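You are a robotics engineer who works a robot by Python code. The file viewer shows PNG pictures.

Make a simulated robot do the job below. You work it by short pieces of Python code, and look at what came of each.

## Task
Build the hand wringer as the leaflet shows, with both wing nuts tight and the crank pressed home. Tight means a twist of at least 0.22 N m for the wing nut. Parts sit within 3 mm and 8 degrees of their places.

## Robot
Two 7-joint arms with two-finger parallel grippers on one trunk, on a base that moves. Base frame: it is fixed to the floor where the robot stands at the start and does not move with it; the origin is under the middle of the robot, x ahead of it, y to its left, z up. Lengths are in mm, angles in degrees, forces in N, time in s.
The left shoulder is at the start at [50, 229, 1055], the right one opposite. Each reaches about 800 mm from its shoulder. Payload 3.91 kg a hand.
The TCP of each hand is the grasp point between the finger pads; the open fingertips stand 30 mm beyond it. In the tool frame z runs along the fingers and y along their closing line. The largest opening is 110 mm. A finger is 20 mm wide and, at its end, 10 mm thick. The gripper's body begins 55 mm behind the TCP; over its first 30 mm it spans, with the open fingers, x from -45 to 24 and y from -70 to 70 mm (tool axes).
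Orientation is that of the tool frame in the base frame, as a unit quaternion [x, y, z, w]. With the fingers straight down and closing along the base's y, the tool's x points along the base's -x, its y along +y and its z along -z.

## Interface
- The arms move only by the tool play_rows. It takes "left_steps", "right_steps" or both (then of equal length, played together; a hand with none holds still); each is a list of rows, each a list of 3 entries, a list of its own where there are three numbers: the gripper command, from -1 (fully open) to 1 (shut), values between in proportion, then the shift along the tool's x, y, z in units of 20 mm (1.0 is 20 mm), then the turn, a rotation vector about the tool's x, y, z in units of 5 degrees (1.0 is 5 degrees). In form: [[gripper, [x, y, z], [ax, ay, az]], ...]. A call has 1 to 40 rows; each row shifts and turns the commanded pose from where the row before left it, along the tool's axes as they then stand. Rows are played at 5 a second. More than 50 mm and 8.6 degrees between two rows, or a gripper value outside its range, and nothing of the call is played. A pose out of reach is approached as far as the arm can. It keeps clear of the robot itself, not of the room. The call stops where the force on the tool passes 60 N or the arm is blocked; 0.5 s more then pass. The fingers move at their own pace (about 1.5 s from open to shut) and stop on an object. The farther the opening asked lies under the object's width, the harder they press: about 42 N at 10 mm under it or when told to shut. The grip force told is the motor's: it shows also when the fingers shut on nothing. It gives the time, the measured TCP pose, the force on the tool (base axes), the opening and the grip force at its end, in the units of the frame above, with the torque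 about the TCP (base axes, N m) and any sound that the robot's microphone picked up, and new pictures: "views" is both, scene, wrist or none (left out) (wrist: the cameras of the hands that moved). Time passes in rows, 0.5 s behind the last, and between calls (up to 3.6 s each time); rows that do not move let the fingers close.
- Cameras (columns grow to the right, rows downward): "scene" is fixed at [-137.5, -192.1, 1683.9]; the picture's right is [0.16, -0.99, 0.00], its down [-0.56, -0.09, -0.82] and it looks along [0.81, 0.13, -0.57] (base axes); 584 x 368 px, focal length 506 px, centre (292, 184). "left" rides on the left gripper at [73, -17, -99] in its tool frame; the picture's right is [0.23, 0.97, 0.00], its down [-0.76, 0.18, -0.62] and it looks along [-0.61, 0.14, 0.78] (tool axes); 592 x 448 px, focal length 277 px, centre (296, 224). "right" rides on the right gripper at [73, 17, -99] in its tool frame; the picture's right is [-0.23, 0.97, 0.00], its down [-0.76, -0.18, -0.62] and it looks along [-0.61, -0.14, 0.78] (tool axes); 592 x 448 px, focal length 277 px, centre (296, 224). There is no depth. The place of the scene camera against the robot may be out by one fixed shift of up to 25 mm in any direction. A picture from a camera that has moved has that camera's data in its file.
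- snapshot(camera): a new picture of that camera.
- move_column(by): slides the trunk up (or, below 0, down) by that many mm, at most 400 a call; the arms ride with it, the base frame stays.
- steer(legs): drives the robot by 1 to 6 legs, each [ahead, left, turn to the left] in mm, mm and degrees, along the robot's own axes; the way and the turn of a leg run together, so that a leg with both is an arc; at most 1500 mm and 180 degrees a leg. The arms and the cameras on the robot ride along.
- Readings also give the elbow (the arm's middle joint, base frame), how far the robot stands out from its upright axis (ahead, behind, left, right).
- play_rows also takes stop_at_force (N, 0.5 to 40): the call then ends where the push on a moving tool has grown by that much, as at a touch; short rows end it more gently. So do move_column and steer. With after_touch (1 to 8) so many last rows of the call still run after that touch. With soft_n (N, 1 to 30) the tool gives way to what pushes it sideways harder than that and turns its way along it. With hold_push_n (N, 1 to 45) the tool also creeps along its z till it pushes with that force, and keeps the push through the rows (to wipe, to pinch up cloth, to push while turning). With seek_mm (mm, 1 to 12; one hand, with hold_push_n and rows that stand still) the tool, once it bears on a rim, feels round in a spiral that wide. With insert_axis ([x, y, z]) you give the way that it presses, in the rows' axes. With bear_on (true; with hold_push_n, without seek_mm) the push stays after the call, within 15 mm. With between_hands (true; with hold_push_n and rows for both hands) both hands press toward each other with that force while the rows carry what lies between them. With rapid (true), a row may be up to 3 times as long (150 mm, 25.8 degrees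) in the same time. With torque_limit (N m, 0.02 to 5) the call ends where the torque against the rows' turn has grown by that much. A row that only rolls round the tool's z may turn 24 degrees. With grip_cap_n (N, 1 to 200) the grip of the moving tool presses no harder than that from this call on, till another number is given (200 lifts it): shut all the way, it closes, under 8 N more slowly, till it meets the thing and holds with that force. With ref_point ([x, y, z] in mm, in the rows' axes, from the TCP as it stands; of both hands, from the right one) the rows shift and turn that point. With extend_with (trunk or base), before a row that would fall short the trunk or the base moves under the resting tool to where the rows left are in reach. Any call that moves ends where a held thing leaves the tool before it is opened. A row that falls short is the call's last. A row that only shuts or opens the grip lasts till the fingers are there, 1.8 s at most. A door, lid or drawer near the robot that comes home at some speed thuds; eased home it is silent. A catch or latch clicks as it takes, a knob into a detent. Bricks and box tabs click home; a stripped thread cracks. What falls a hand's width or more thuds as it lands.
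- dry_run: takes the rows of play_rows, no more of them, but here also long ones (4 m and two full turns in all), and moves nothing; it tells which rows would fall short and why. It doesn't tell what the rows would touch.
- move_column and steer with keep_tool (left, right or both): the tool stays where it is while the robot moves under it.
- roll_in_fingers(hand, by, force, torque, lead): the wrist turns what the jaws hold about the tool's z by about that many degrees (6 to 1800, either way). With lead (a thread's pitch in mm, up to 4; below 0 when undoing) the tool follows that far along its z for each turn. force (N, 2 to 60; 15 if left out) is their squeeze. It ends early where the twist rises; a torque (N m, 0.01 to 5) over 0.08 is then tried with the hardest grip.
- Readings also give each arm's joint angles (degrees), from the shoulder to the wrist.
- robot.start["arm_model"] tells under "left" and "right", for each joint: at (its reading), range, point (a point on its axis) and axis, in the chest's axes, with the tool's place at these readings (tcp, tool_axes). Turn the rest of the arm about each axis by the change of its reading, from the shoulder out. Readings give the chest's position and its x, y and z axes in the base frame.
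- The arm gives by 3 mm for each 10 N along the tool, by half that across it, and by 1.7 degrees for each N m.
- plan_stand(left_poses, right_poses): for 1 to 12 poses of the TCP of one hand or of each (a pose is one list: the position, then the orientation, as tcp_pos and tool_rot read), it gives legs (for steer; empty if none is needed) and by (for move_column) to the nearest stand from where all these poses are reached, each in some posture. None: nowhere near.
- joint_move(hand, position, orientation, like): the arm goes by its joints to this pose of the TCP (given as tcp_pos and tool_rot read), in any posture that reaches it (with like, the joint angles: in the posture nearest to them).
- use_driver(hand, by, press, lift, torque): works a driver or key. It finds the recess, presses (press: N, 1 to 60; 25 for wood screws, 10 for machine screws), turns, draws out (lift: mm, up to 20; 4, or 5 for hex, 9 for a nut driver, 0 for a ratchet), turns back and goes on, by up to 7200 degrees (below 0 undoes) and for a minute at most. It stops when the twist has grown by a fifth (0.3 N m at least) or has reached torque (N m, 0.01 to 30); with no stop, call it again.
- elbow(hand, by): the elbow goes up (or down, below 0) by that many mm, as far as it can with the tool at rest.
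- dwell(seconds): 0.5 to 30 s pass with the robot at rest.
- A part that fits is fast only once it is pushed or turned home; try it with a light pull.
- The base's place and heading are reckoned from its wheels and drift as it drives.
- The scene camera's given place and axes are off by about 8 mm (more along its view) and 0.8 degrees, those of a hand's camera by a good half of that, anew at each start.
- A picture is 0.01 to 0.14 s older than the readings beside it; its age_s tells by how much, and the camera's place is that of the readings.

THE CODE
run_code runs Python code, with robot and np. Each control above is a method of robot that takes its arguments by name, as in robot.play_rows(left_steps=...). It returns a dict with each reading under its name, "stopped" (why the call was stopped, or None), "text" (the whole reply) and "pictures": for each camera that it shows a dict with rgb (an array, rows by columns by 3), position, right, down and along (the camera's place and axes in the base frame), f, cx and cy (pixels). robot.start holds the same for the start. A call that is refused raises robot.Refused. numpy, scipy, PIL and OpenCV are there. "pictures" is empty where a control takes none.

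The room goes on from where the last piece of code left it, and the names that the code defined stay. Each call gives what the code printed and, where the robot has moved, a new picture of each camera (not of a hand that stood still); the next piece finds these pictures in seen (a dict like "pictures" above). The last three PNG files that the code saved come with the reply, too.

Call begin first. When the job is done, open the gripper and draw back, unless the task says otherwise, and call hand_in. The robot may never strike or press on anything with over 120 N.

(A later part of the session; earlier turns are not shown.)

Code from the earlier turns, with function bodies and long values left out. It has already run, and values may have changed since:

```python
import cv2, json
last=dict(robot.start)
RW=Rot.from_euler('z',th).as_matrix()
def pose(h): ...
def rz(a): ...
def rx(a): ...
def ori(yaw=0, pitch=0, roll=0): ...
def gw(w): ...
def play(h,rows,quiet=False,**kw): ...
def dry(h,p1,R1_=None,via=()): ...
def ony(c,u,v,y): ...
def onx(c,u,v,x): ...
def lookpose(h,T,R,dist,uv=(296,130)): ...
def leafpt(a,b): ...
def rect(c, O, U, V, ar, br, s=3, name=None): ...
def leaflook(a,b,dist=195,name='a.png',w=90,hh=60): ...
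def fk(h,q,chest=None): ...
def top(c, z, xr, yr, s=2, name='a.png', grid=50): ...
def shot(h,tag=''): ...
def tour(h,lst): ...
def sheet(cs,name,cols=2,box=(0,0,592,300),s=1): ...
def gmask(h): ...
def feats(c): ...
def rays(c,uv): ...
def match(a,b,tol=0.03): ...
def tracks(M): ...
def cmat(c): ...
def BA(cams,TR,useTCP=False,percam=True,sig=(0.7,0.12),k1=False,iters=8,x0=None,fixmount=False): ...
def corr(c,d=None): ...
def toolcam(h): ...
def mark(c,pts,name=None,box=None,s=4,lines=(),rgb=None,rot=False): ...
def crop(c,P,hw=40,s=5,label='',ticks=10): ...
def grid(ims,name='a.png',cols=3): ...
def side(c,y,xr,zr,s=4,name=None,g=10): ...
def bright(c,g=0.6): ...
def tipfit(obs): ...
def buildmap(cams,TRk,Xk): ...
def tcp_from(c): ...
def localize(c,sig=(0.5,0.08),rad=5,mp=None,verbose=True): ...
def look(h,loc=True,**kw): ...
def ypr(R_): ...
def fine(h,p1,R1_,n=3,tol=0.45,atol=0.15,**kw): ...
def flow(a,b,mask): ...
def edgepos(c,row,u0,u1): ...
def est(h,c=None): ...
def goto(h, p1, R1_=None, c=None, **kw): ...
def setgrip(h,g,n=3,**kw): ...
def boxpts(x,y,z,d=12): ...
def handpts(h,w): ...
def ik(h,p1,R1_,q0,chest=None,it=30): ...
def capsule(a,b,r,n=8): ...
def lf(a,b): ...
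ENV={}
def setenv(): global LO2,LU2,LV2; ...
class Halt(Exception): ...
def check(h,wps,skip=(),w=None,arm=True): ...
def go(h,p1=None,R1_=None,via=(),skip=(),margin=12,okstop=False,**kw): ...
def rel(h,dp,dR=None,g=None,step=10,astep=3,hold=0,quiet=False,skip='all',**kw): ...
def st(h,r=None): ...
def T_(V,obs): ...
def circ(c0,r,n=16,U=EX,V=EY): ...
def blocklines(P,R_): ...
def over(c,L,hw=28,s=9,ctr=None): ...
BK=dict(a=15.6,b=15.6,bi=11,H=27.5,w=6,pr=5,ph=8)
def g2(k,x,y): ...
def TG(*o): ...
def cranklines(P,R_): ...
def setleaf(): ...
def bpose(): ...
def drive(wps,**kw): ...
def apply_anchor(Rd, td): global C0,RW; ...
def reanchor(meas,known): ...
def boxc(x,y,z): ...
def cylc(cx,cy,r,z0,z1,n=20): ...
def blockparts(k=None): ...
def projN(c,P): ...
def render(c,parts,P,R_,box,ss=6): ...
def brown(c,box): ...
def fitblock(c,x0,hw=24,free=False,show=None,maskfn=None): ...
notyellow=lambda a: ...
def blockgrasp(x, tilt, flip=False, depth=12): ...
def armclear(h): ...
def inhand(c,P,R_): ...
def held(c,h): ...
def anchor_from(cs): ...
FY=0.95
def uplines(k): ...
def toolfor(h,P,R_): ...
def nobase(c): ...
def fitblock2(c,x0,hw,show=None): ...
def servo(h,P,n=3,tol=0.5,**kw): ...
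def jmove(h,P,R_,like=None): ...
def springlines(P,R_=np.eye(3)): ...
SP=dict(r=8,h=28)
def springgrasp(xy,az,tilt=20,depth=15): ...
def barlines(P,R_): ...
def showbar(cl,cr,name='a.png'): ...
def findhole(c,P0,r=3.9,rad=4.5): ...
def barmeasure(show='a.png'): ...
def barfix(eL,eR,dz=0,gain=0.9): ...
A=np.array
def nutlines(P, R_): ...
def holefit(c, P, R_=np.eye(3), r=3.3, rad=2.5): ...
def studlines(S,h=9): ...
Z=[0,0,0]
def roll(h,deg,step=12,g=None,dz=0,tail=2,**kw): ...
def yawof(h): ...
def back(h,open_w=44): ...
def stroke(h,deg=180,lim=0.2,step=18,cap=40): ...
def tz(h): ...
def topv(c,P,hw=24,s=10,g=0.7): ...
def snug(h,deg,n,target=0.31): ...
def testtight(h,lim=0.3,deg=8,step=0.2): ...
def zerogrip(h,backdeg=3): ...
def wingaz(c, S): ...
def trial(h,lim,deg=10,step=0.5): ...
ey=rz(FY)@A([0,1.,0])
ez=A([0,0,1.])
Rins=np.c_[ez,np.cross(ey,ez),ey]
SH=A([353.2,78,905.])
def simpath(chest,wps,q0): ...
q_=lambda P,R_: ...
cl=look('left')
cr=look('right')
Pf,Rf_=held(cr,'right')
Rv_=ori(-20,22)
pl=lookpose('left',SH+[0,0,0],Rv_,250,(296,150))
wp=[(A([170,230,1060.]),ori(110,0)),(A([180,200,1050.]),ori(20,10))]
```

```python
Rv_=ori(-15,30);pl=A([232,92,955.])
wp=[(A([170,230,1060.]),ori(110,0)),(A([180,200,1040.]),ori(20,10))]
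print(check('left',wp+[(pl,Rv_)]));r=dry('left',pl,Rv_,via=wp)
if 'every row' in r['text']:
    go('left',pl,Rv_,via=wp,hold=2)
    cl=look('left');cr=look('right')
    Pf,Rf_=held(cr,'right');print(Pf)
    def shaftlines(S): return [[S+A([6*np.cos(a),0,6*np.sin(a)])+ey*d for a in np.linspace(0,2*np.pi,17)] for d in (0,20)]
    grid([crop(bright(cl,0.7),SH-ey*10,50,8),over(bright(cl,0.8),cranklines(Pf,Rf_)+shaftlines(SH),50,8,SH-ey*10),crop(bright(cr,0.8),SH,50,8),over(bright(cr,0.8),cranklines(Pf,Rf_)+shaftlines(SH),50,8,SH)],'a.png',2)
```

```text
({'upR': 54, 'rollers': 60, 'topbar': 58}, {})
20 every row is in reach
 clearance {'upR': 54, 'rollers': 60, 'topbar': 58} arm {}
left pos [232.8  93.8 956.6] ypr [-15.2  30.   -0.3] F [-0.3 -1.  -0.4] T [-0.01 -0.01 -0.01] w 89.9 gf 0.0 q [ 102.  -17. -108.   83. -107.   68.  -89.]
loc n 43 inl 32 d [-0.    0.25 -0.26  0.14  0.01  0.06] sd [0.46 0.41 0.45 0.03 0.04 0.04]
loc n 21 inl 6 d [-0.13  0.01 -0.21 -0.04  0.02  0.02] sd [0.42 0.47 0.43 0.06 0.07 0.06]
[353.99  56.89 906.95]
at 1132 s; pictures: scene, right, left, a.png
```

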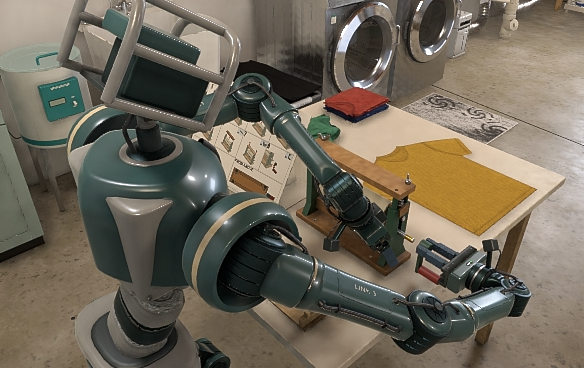

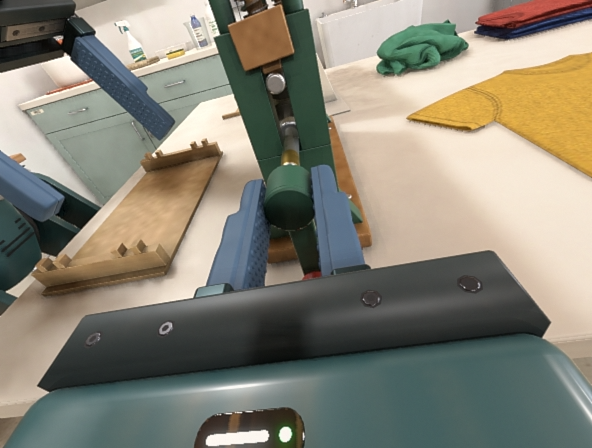

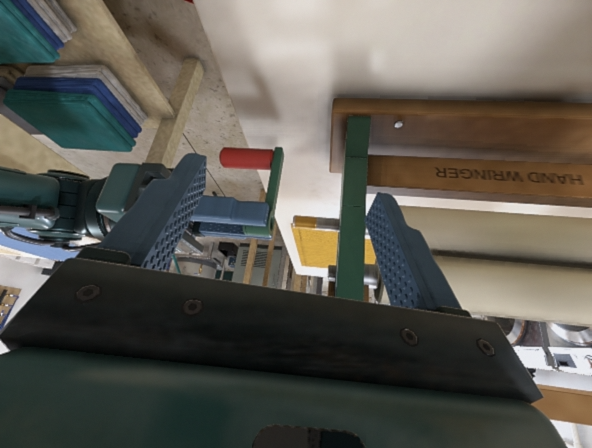

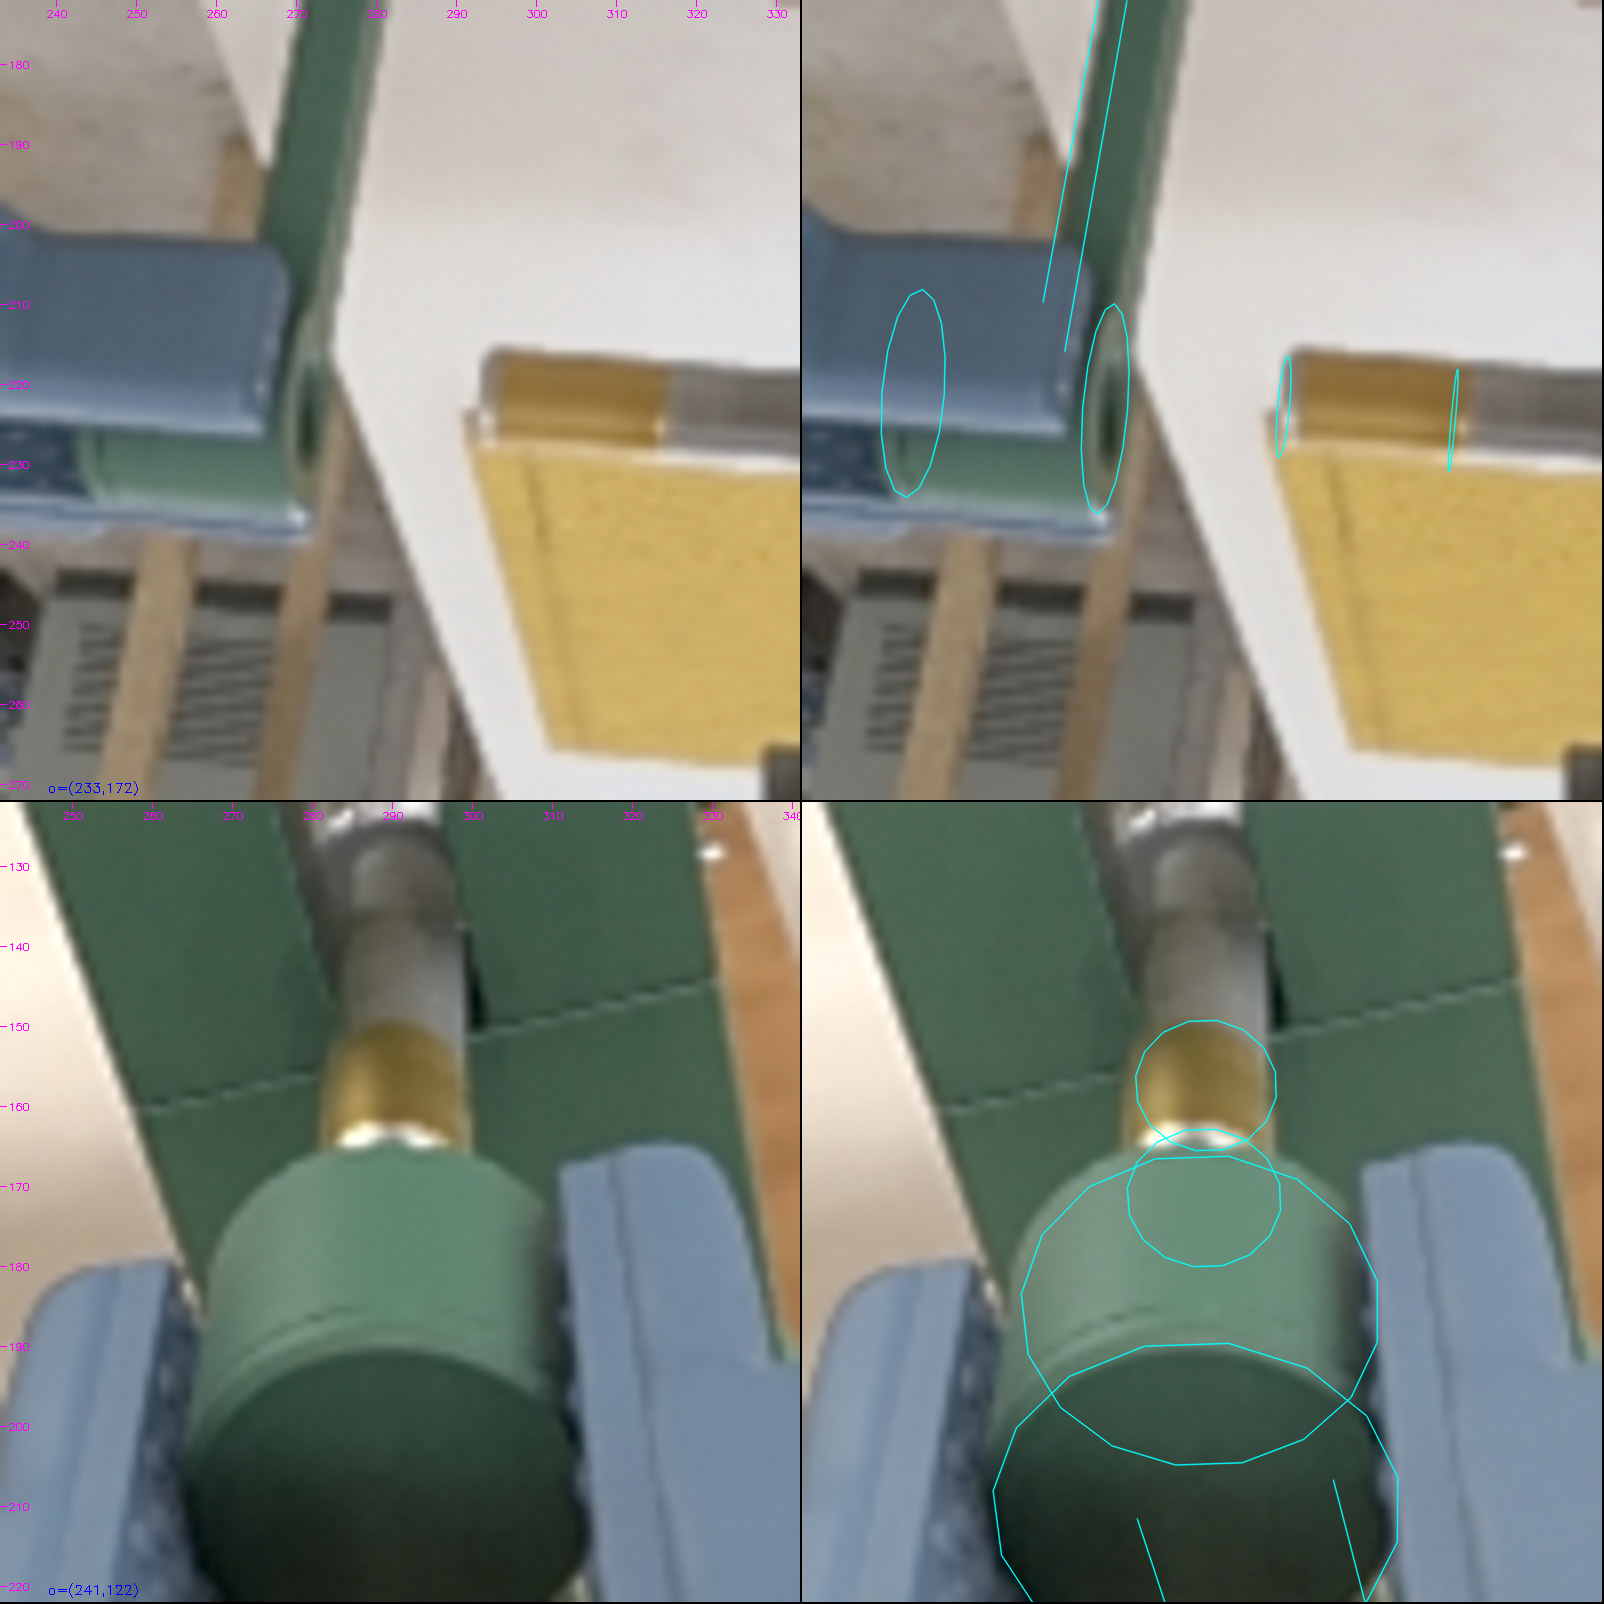

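```python
cl0=cl
SH2=onx(cl,293.9,221.8,352.8);print(SH2, onx(cl,271.3,223.0,353.6))
rel('right',ey*17+[-0.2,0,-2.4],step=4,hold=3,stop_at_force=6)
def two(hw=34,s=11):
    a=look('left',loc=False);b=look('right',loc=False)
    for k in('position','right','down','along'): a[k]=cl0[k]
    grid([crop(bright(a,0.7),(290,222),hw,s),crop(bright(b,0.8),(290,175),hw,s)],'a.png',2);return a,b
a,b=two()
```

```text
[352.8   78.56 904.06] [353.6   57.22 906.97]
code7:47: UserWarning: Gimbal lock detected. Setting third angle to zero since it is not possible to uniquely determine all angles.
  if not quiet: st(h,r)
right pos [355.4  45.8 902.7] ypr [-89.2 -90.    0. ] F [ 0.4 -0.8 -1.2] T [-0.01  0.02  0.01] w 25.0 gf 39.4 q [  51.   38.  -58.   41.  -25.   92. -109.]
at 1134 s; pictures: scene, right, a.png
```

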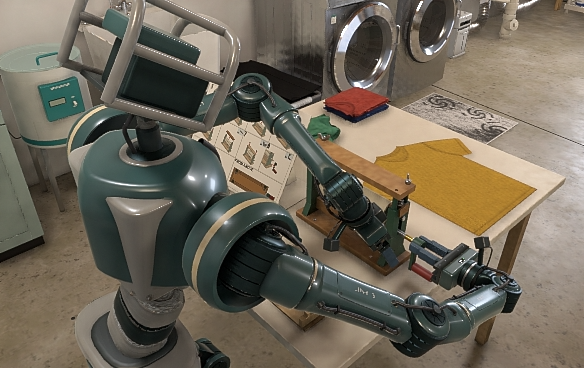

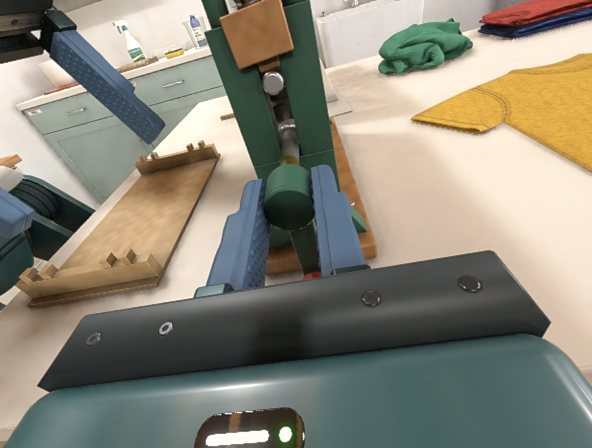

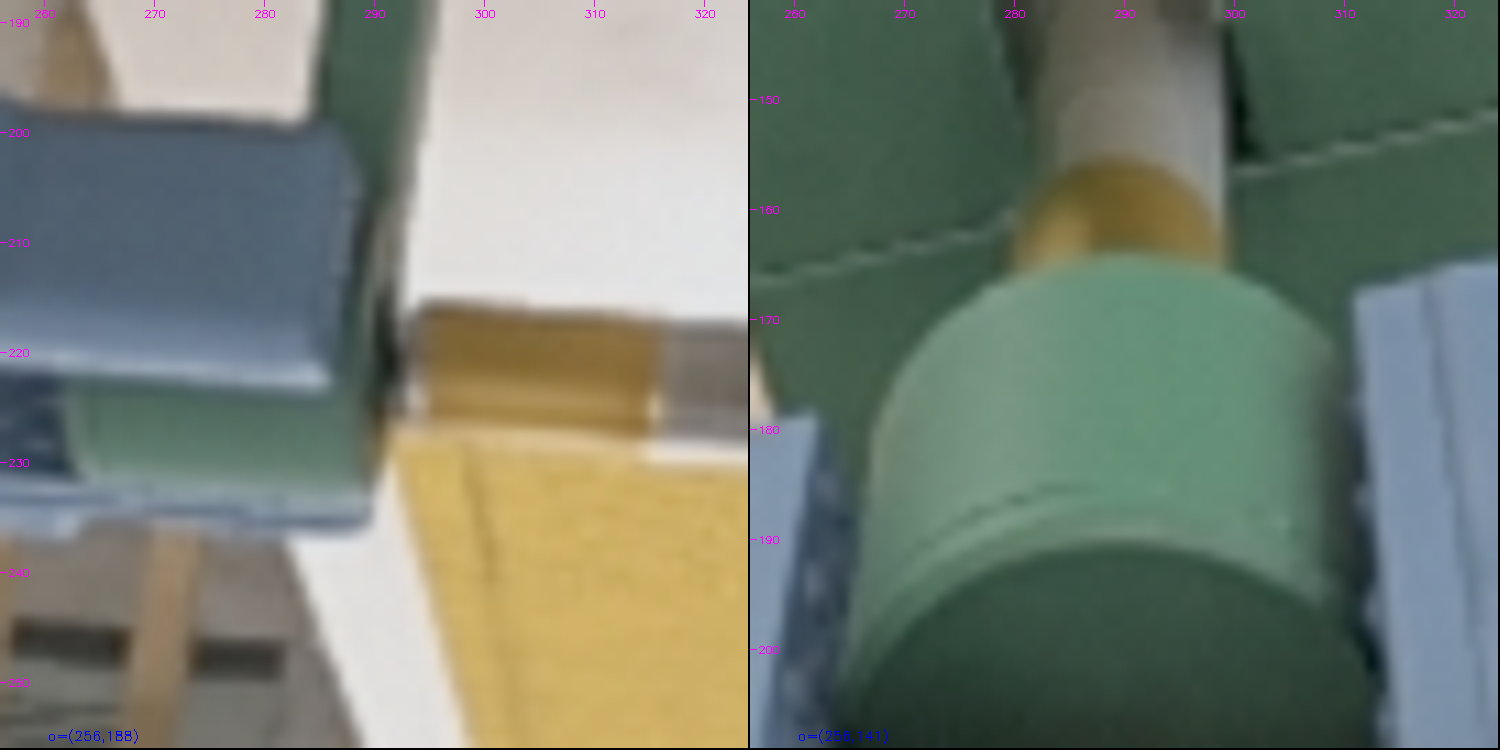

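```python
import warnings;warnings.filterwarnings('ignore')
rel('right',[-0.2,0,1.2],hold=3)
a=look('left',loc=False);i0=crop(bright(a,0.7),(290,222),34,7)
r=play('right',[[1,Z,Z]]*14,hold_push_n=8);print(r['stopped'],[l for l in r['text'].split('\n') if 'sound' in l or 'hear' in l])
a,b=two()
grid([i0,crop(bright(a,0.7),(290,222),34,7),crop(bright(b,0.8),(290,175),34,7)],'a.png',3)
```

```text
right pos [354.2  43.7 904.8] ypr [-52.  -89.8  37. ] F [-0.2  0.1 -1.1] T [-0.01  0.01  0.04] w 25.0 gf 39.5 q [  51.   39.  -58.   42.  -25.   92. -109.]
right pos [353.   69.4 903.3] ypr [-70.4 -89.9  18.6] F [-2.3 -6.4 -3.5] T [-0.02  0.05  0.01] w 25.0 gf 39.6 q [  49.   38.  -58.   46.  -25.   87. -108.]
    heard: snap
None ['heard: snap']
at 1138 s; pictures: scene, right, a.png
```

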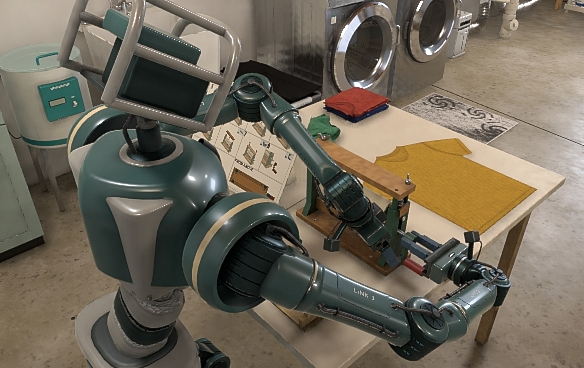

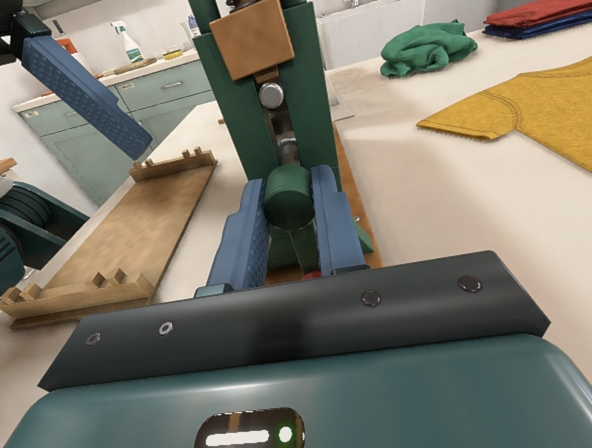

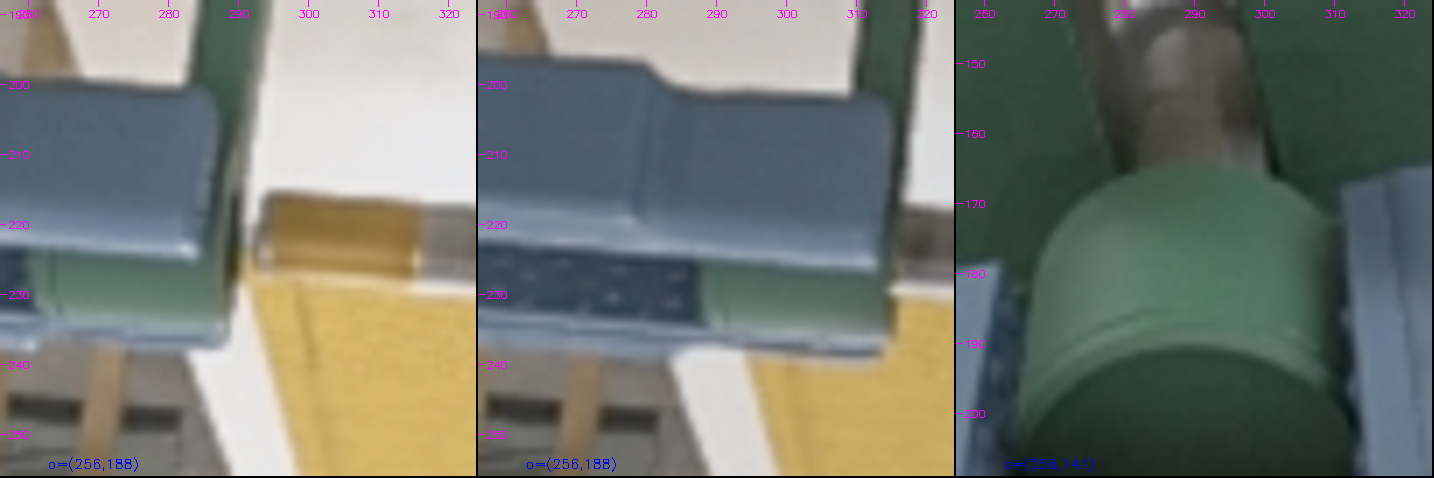

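```python
p0=pose('right')[0]
r=play('right',[[1,Z,Z]]*10,hold_push_n=20);print(r['stopped'],[l for l in r['text'].split('\n') if 'sound' in l or 'hear' in l],(pose('right')[0]-p0))
a1=look('left',loc=False)
for i in range(4):
    r=rel('right',-ey*(2.0 if i else 3.0),step=0.6,hold=3,stop_at_force=30)
    F=RW.T@A(last['right_force']);print((pose('right')[0]-p0),F)
    if F[1]>5: break
a2=look('left',loc=False)
grid([crop(bright(c,0.7),(335,235),62,6) for c in (cl0,a1,a2)],'a.png',3)
```

```text
right pos [353.4  69.8 903.8] ypr [-115.5  -89.9  -26.4] F [ -2.3 -21.7  -2.4] T [ 0.07 -0.04  0.25] w 25.0 gf 39.7 q [  49.   38.  -57.   47.  -25.   86. -107.]
None [] [0.41 0.45 0.5 ]
right pos [353.4  69.8 903.8] ypr [-89.  -89.8   0.3] F [ -2.1 -15.5  -3.4] T [0.  0.  0.1] w 25.0 gf 40.1 q [  49.   38.  -57.   47.  -25.   86. -107.]
[0.41 0.45 0.5 ] [ -2.07 -15.49  -3.4 ]
right pos [353.4  69.8 903.8] ypr [-70.4 -89.9  18.6] F [ 2.  -9.1 -3.9] T [-0.02 -0.01  0.16] w 25.0 gf 39.8 q [  49.   38.  -57.   47.  -25.   86. -107.]
[0.41 0.45 0.5 ] [ 2.04 -9.08 -3.9 ]
right pos [353.4  69.8 903.8] ypr [-89.  -89.8   0.3] F [-0.5 -9.4 -2.9] T [-0.02 -0.03  0.08] w 25.0 gf 39.5 q [  49.   38.  -57.   47.  -25.   86. -107.]
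[0.41 0.45 0.5 ] [-0.49 -9.41 -2.9 ]
right pos [353.6  69.8 903.8] ypr [-70.4 -89.8  18.5] F [-1.9 -6.  -5.2] T [ 0.01 -0.02 -0.01] w 25.0 gf 39.7 q [  49.   38.  -57.   47.  -25.   87. -107.]
[0.55 0.43 0.5 ] [-1.93 -5.96 -5.2 ]
at 1148 s; pictures: scene, right
```

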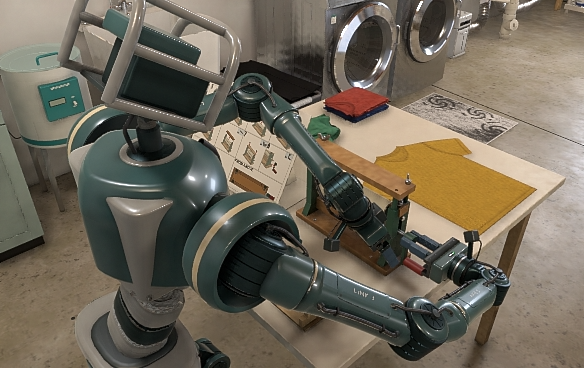

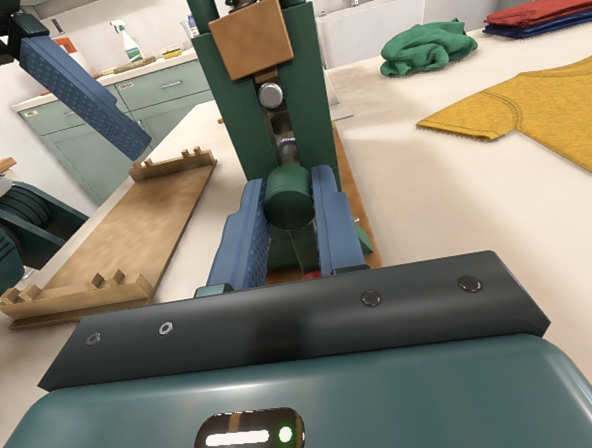

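```python
r=rel('right',-ey*4.5,step=0.5,hold=3,stop_at_force=16,okstop=True)
F=RW.T@A(last['right_force']);print((pose('right')[0]-p0),F,r['stopped'],[l for l in r['text'].split('\n') if 'sound' in l or 'hear' in l])
a3=look('left',loc=False)
grid([crop(bright(c,0.7),(335,235),62,5) for c in (cl0,a1,a3)],'pull.png',3)
```

```text
right pos [353.7  69.8 903.8] ypr [-70.4 -89.7  18.6] F [-1.5  2.7 -5.2] T [-0.12 -0.01 -0.13] w 25.0 gf 39.5 q [  49.   38.  -57.   46.  -25.   87. -108.]
[0.69 0.42 0.5 ] [-1.52  2.75 -5.2 ] None []
at 1151 s; pictures: scene, right, pull.png
```

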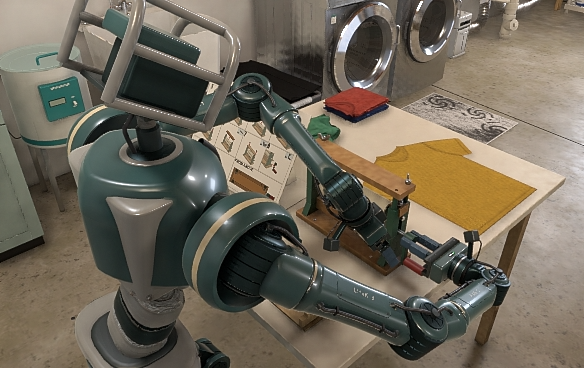

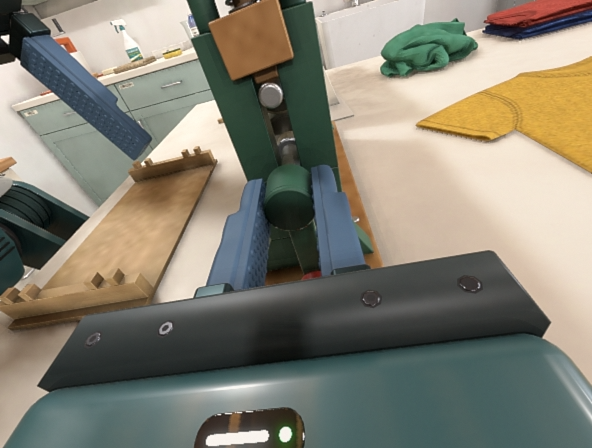

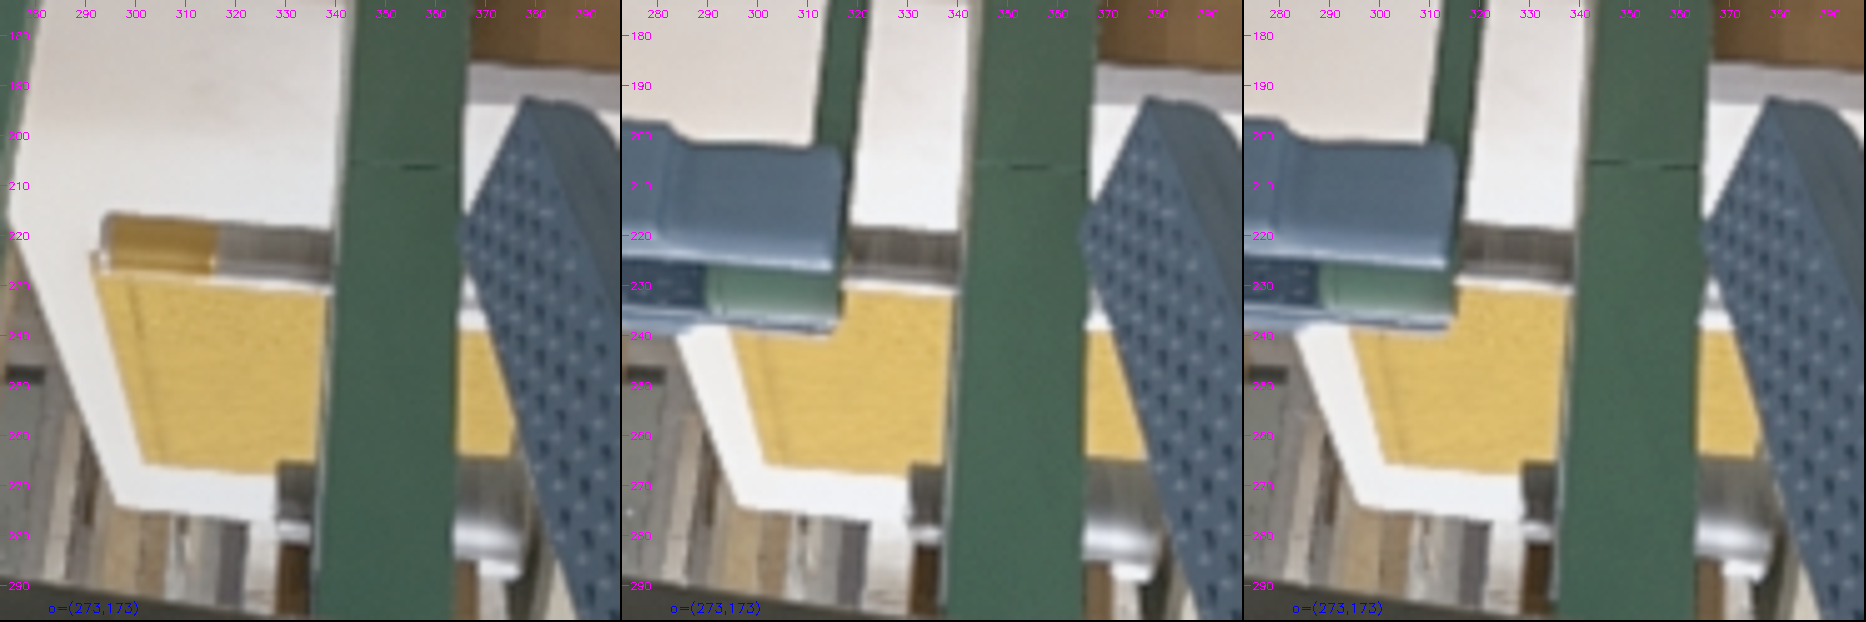

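```python
r=rel('right',-ey*3.5+[0,0,-0.5],step=0.5,hold=3,stop_at_force=10,okstop=True)
F=RW.T@A(last['right_force']);print((pose('right')[0]-p0),F,last['right_mean force'],r['stopped'],[l for l in r['text'].split('\n') if 'sound' in l or 'hear' in l])
a4=look('left',loc=False)
grid([crop(bright(c,0.7),(325,225),40,7) for c in (a1,a4)],'pull2.png',3)
```

```text
right pos [354.3  69.7 903.2] ypr [-25.4 -89.9  63.6] F [-1.3  7.4 -4.6] T [-0.1  -0.03 -0.09] w 25.0 gf 40.0 q [  49.   38.  -57.   46.  -25.   87. -108.]
[ 1.25  0.35 -0.1 ] [-1.32  7.35 -4.6 ] [3.35, 6.44, -4.86] None []
at 1153 s; pictures: scene, right, pull2.png
```

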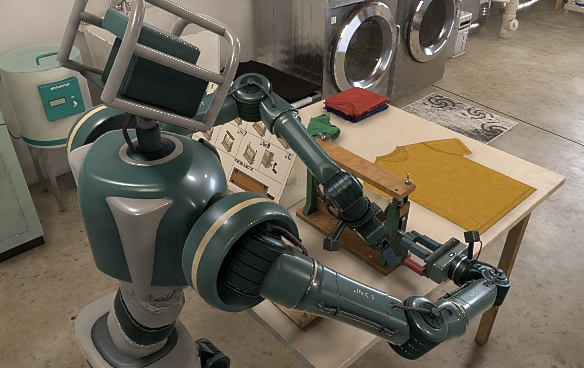

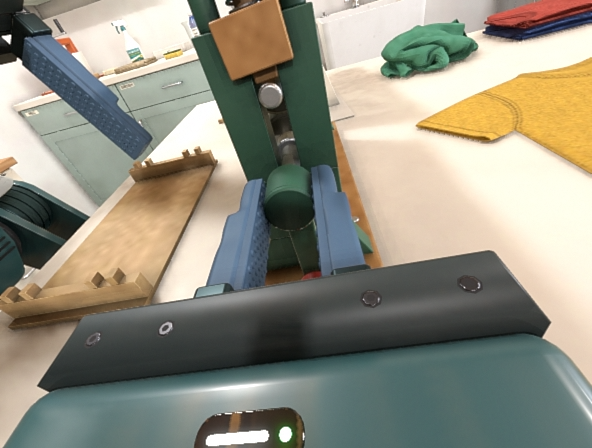

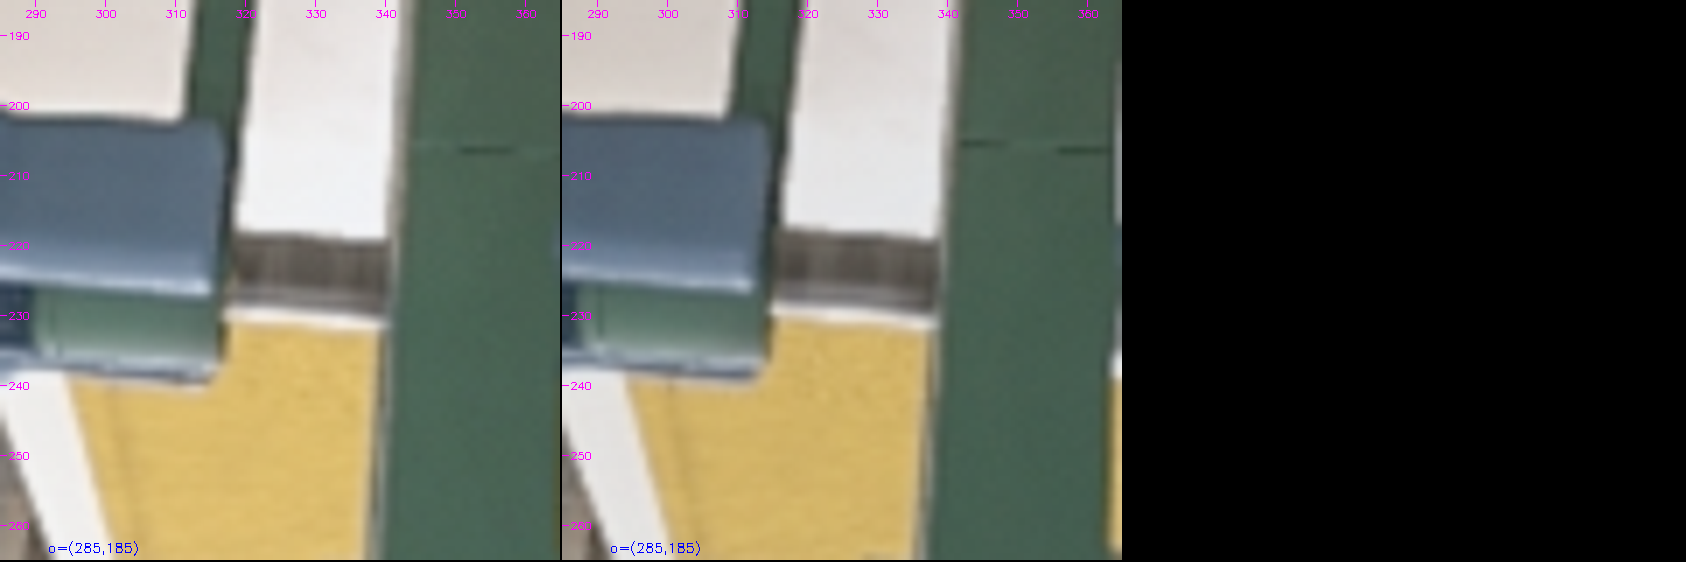

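```python
r=play('right',[[1,Z,Z]]*8,hold_push_n=4)
setgrip('right',gw(56),3)
rel('right',-ey*50,step=8,hold=1,stop_at_force=8)
rel('right',A([-5,-5,45.]),step=10,hold=2)
cr=look('right');cl=look('left')
Rk=np.c_[-ez,np.cross(-ey,-ez),-ey];print(np.linalg.det(Rk))
Pk=A([352.9,99.3,904.3])
grid([over(bright(cl,0.8),cranklines(Pk,Rk),75,5,Pk-[0,20,35]),over(bright(cr,0.9),cranklines(Pk,Rk),75,5,Pk-[0,20,25])],'fin.png',2)
```

```text
right pos [354.2  69.5 904.1] ypr [-25.4 -89.9  63.5] F [-1.7 -4.6 -2.7] T [-0.07 -0.03  0.02] w 25.0 gf 39.3 q [  49.   38.  -57.   46.  -26.   87. -108.]
right pos [354.2  69.5 904.1] ypr [  1.1 -89.8  90.2] F [ 0.1 -0.3  0.2] T [-0.01  0.02  0.  ] w 56.0 gf 0.0 q [  49.   38.  -57.   46.  -26.   87. -108.]
right pos [355.5  22.  904.5] ypr [  1.1 -89.8  90.2] F [-0.6  0.1 -0.1] T [ 0.02 -0.02  0.01] w 56.0 gf 0.0 q [  52.   38.  -56.   35.  -26.   97. -110.]
right pos [349.4  15.8 948.5] ypr [-25.5 -89.9  63.7] F [0.1 0.3 0.6] T [-0.01  0.01  0.01] w 56.0 gf 0.1 q [  52.   44.  -54.   48.  -24.   92. -103.]
loc n 34 inl 12 d [-0.15  0.09 -0.01  0.01  0.02  0.04] sd [0.42 0.47 0.43 0.06 0.07 0.05]
loc n 51 inl 37 d [ 0.02 -0.03  0.02  0.01 -0.05 -0.04] sd [0.47 0.48 0.46 0.04 0.04 0.04]
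0.9999999999999998
at 1161 s; pictures: scene, right, fin.png
```

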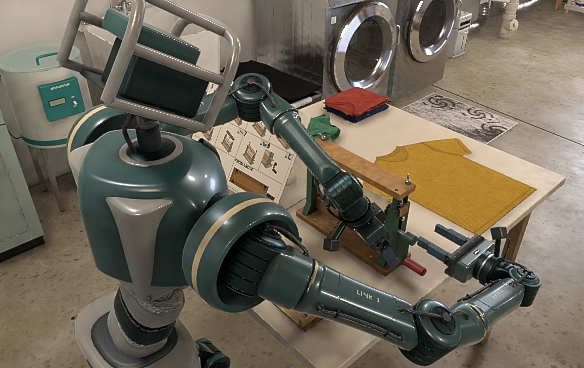

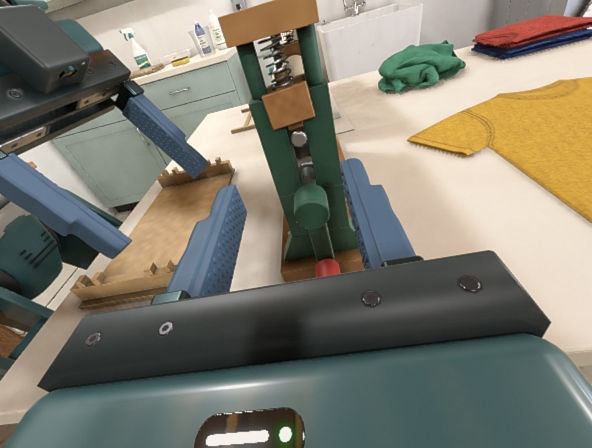

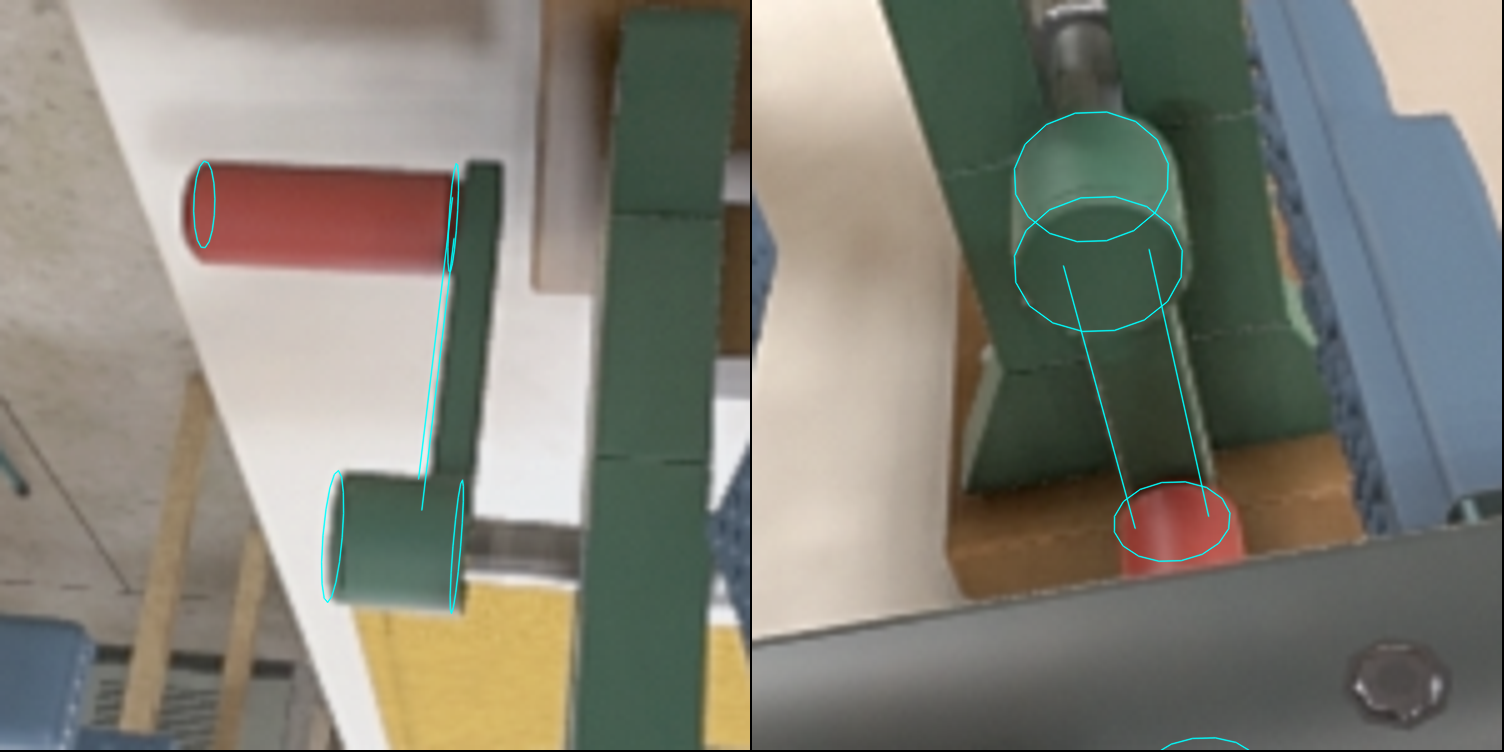

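```python
ENV['crank']=np.vstack([boxpts((340,366),(76,101),(891,918),5),boxpts((341,365),(36,101),(820,845),5)])
Rs=rx(25)@Rins
go('right',A([349,10,1040.]),Rs,g=gw(100),via=[(A([349,5,1000.]),Rins)],hold=2)
cr=look('right',loc=False)
Rv_=ori(-10,48)
ims=[]
go('left',A([215,150,1020.]),Rv_,g=gw(105),hold=2);c1=look('left')
go('left',A([205,385,1025.]),Rv_,hold=2);c2=look('left')
def front(c,yc,x=346,hw=55,z=(1060,885),s=4):
    return np.ascontiguousarray(rect(bright(c,0.7),A([x,yc,0.]),-ey,ez,(-hw,hw),z,s))
sR=np.ascontiguousarray(rect(bright(cr,0.85),A([352.3,131,0.]),rz(FY)@A([1.,0,0]),ez,(-55,55),(1060,885),4))
grid([front(c2,401.7),front(c1,131),sR],'fin2.png',3)
```

```text
clearance {'crank': 60, 'other': 49} arm {}
right pos [ 348.4   11.2 1038.9] ypr [ 90.3 -64.9 179.2] F [ 0.5  0.3 -0.5] T [ 0.03 -0.05  0.01] w 100.3 gf 0.0 q [ 48.  44. -47.  52.  -5.  94. -98.]
 clearance {'upR': 58, 'rollers': 60} arm {}
left pos [ 213.8  150.8 1021.5] ypr [-10.2  48.2   0.3] F [ 0.8 -1.   0.4] T [-0.02 -0.02  0.02] w 104.8 gf 0.1 q [ 114.  -10. -108.  106. -120.   78.  -65.]
loc n 19 inl 14 d [ 0.35 -0.55 -0.23  0.03  0.03 -0.02] sd [0.41 0.41 0.4  0.05 0.05 0.05]
left pos [ 205.8  385.2 1028.1] ypr [-10.2  48.2   0.1] F [ 0.5 -0.1 -0.5] T [-0.03  0.    0.01] w 104.8 gf 0.1 q [ 123.   34. -123.  144. -135.   70.  -69.]
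loc n 45 inl 39 d [ 0.41  1.05 -0.18  0.14  0.04  0.06] sd [0.21 0.29 0.29 0.04 0.06 0.05]
at 1167 s; pictures: scene, right, left, fin2.png
```

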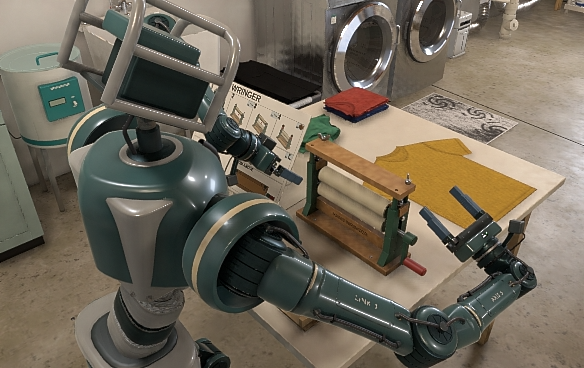

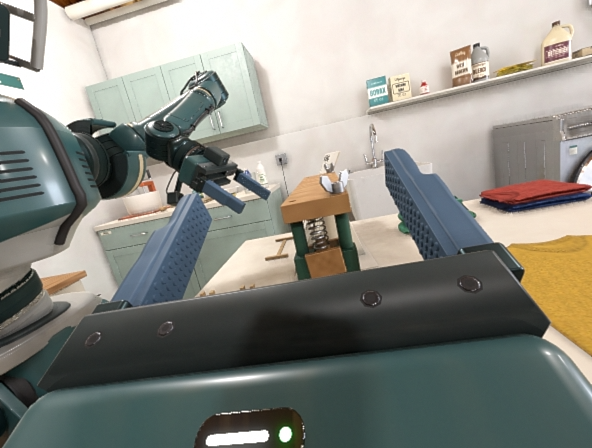

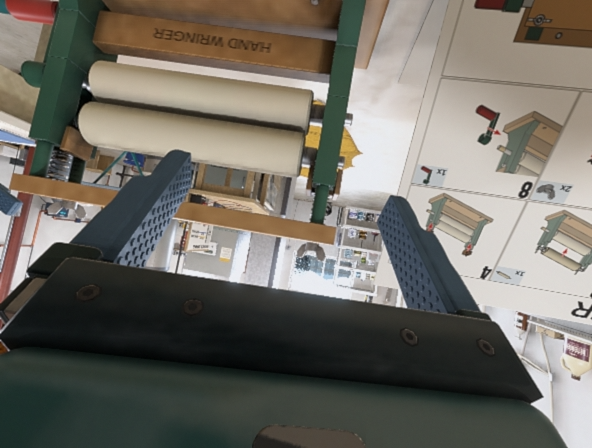

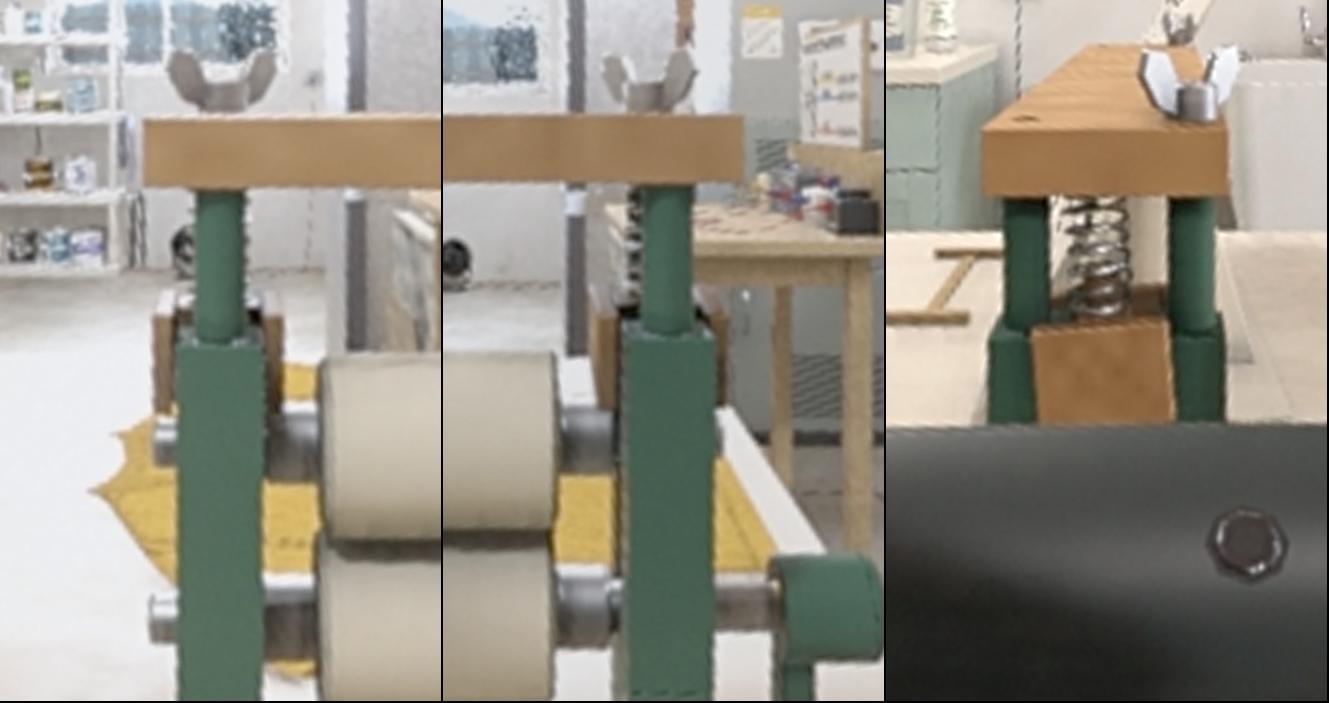

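```python
Rs=rx(22)@Rins
pl=lookpose('right',A([352.3,131,990.]),Rs,205,(296,190));print(pl,check('right',[(pl,Rs)]))
go('right',pl,Rs,hold=2,g=gw(108))
cr=look('right',loc=False)
def sideview(c,P,hw=40,z=(1055,935),s=8,g=0.8):
    im=np.ascontiguousarray(rect(bright(c,g),A([P[0],P[1],0.]),rz(FY)@A([1.,0,0]),ez,(-hw,hw),z,s))
    for a in range(-hw,hw+1,5): cv2.line(im,((a+hw)*s,0),((a+hw)*s,14 if a%10==0 else 7),(255,0,255),1)
    for zz in range(z[1]//10*10+10,z[0],10): cv2.putText(im,str(zz),(2,(z[0]-zz)*s+4),0,0.4,(255,0,255),1)
    return im
Rv_=ori(48,38);pl2=lookpose('left',A([347.5,395,990.]),Rv_,235,(296,190));print(pl2,check('left',[(pl2,Rv_)]))
grid([sideview(cr,(352.3,131)),sideview(cr,(352.55,115))],'fin3.png',2)
```

```text
[360.65  49.11 990.81] ({'upR': 44, 'topbar': 40, 'nuts': 49, 'table': 57}, {})
 clearance {'upR': 46, 'topbar': 41, 'nuts': 50, 'table': 57} arm {}
right pos [360.6  48.2 991.6] ypr [ 89.8 -68.1 178.4] F [ 0.2 -0.4  0.2] T [-0.01 -0.01  0.  ] w 108.2 gf 0.1 q [  49.   37.  -49.   45.  -10.   95. -103.]
[ 289.22  313.85 1040.68] ({'upL': 59, 'rollers': 38, 'topbar': 1}, {})
at 1167 s; pictures: scene, right, fin3.png
```

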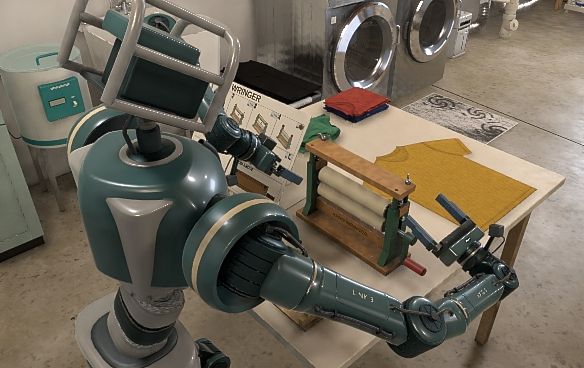

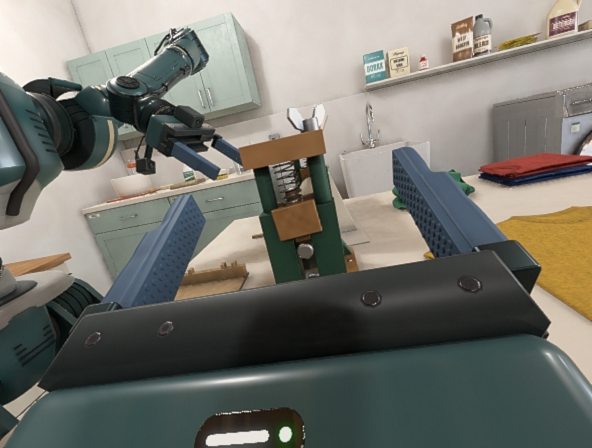

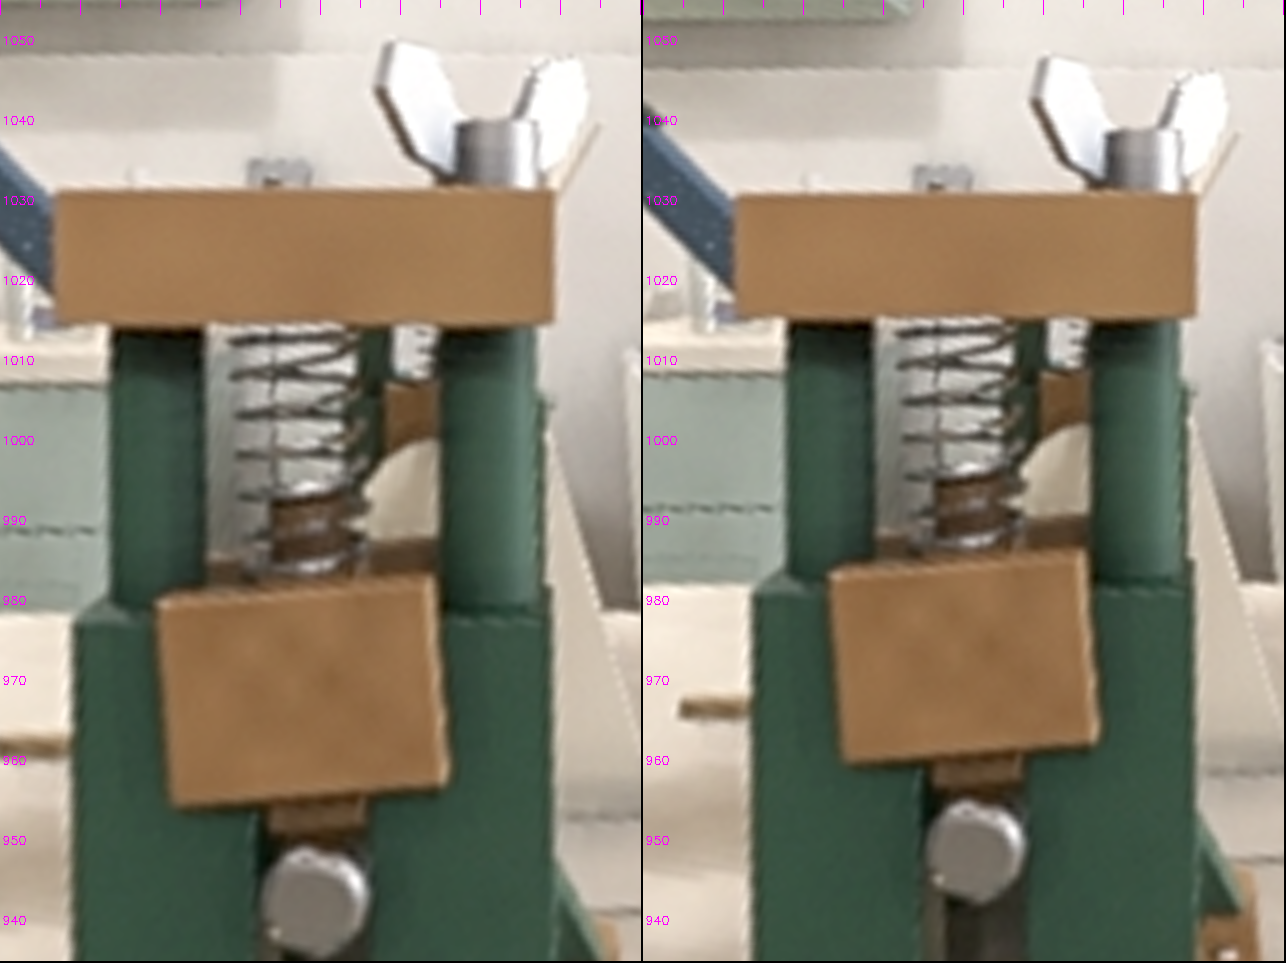

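```python
print(SP,BK)
TLs=A([347.55,401.7,995.])
VE=[]
for Rv_,dist in ((ori(55,42),275),(ori(-30,42),270)):
    pl2=lookpose('left',TLs,Rv_,dist,(296,205));print(pl2,check('left',[(pl2,Rv_)]));_=dry('left',pl2,Rv_)
```

```text
{'r': 8, 'h': 28} {'a': 15.6, 'b': 15.6, 'bi': 11, 'H': 28.7, 'w': 6, 'pr': 5, 'ph': 8}
[ 280.1   273.01 1036.24] ({'rollers': 35, 'topbar': 0}, {})
6 every row is in reach
[ 217.97  455.83 1035.04] ({}, {})
2 every row is in reach
at 1167 s; pictures: scene
```

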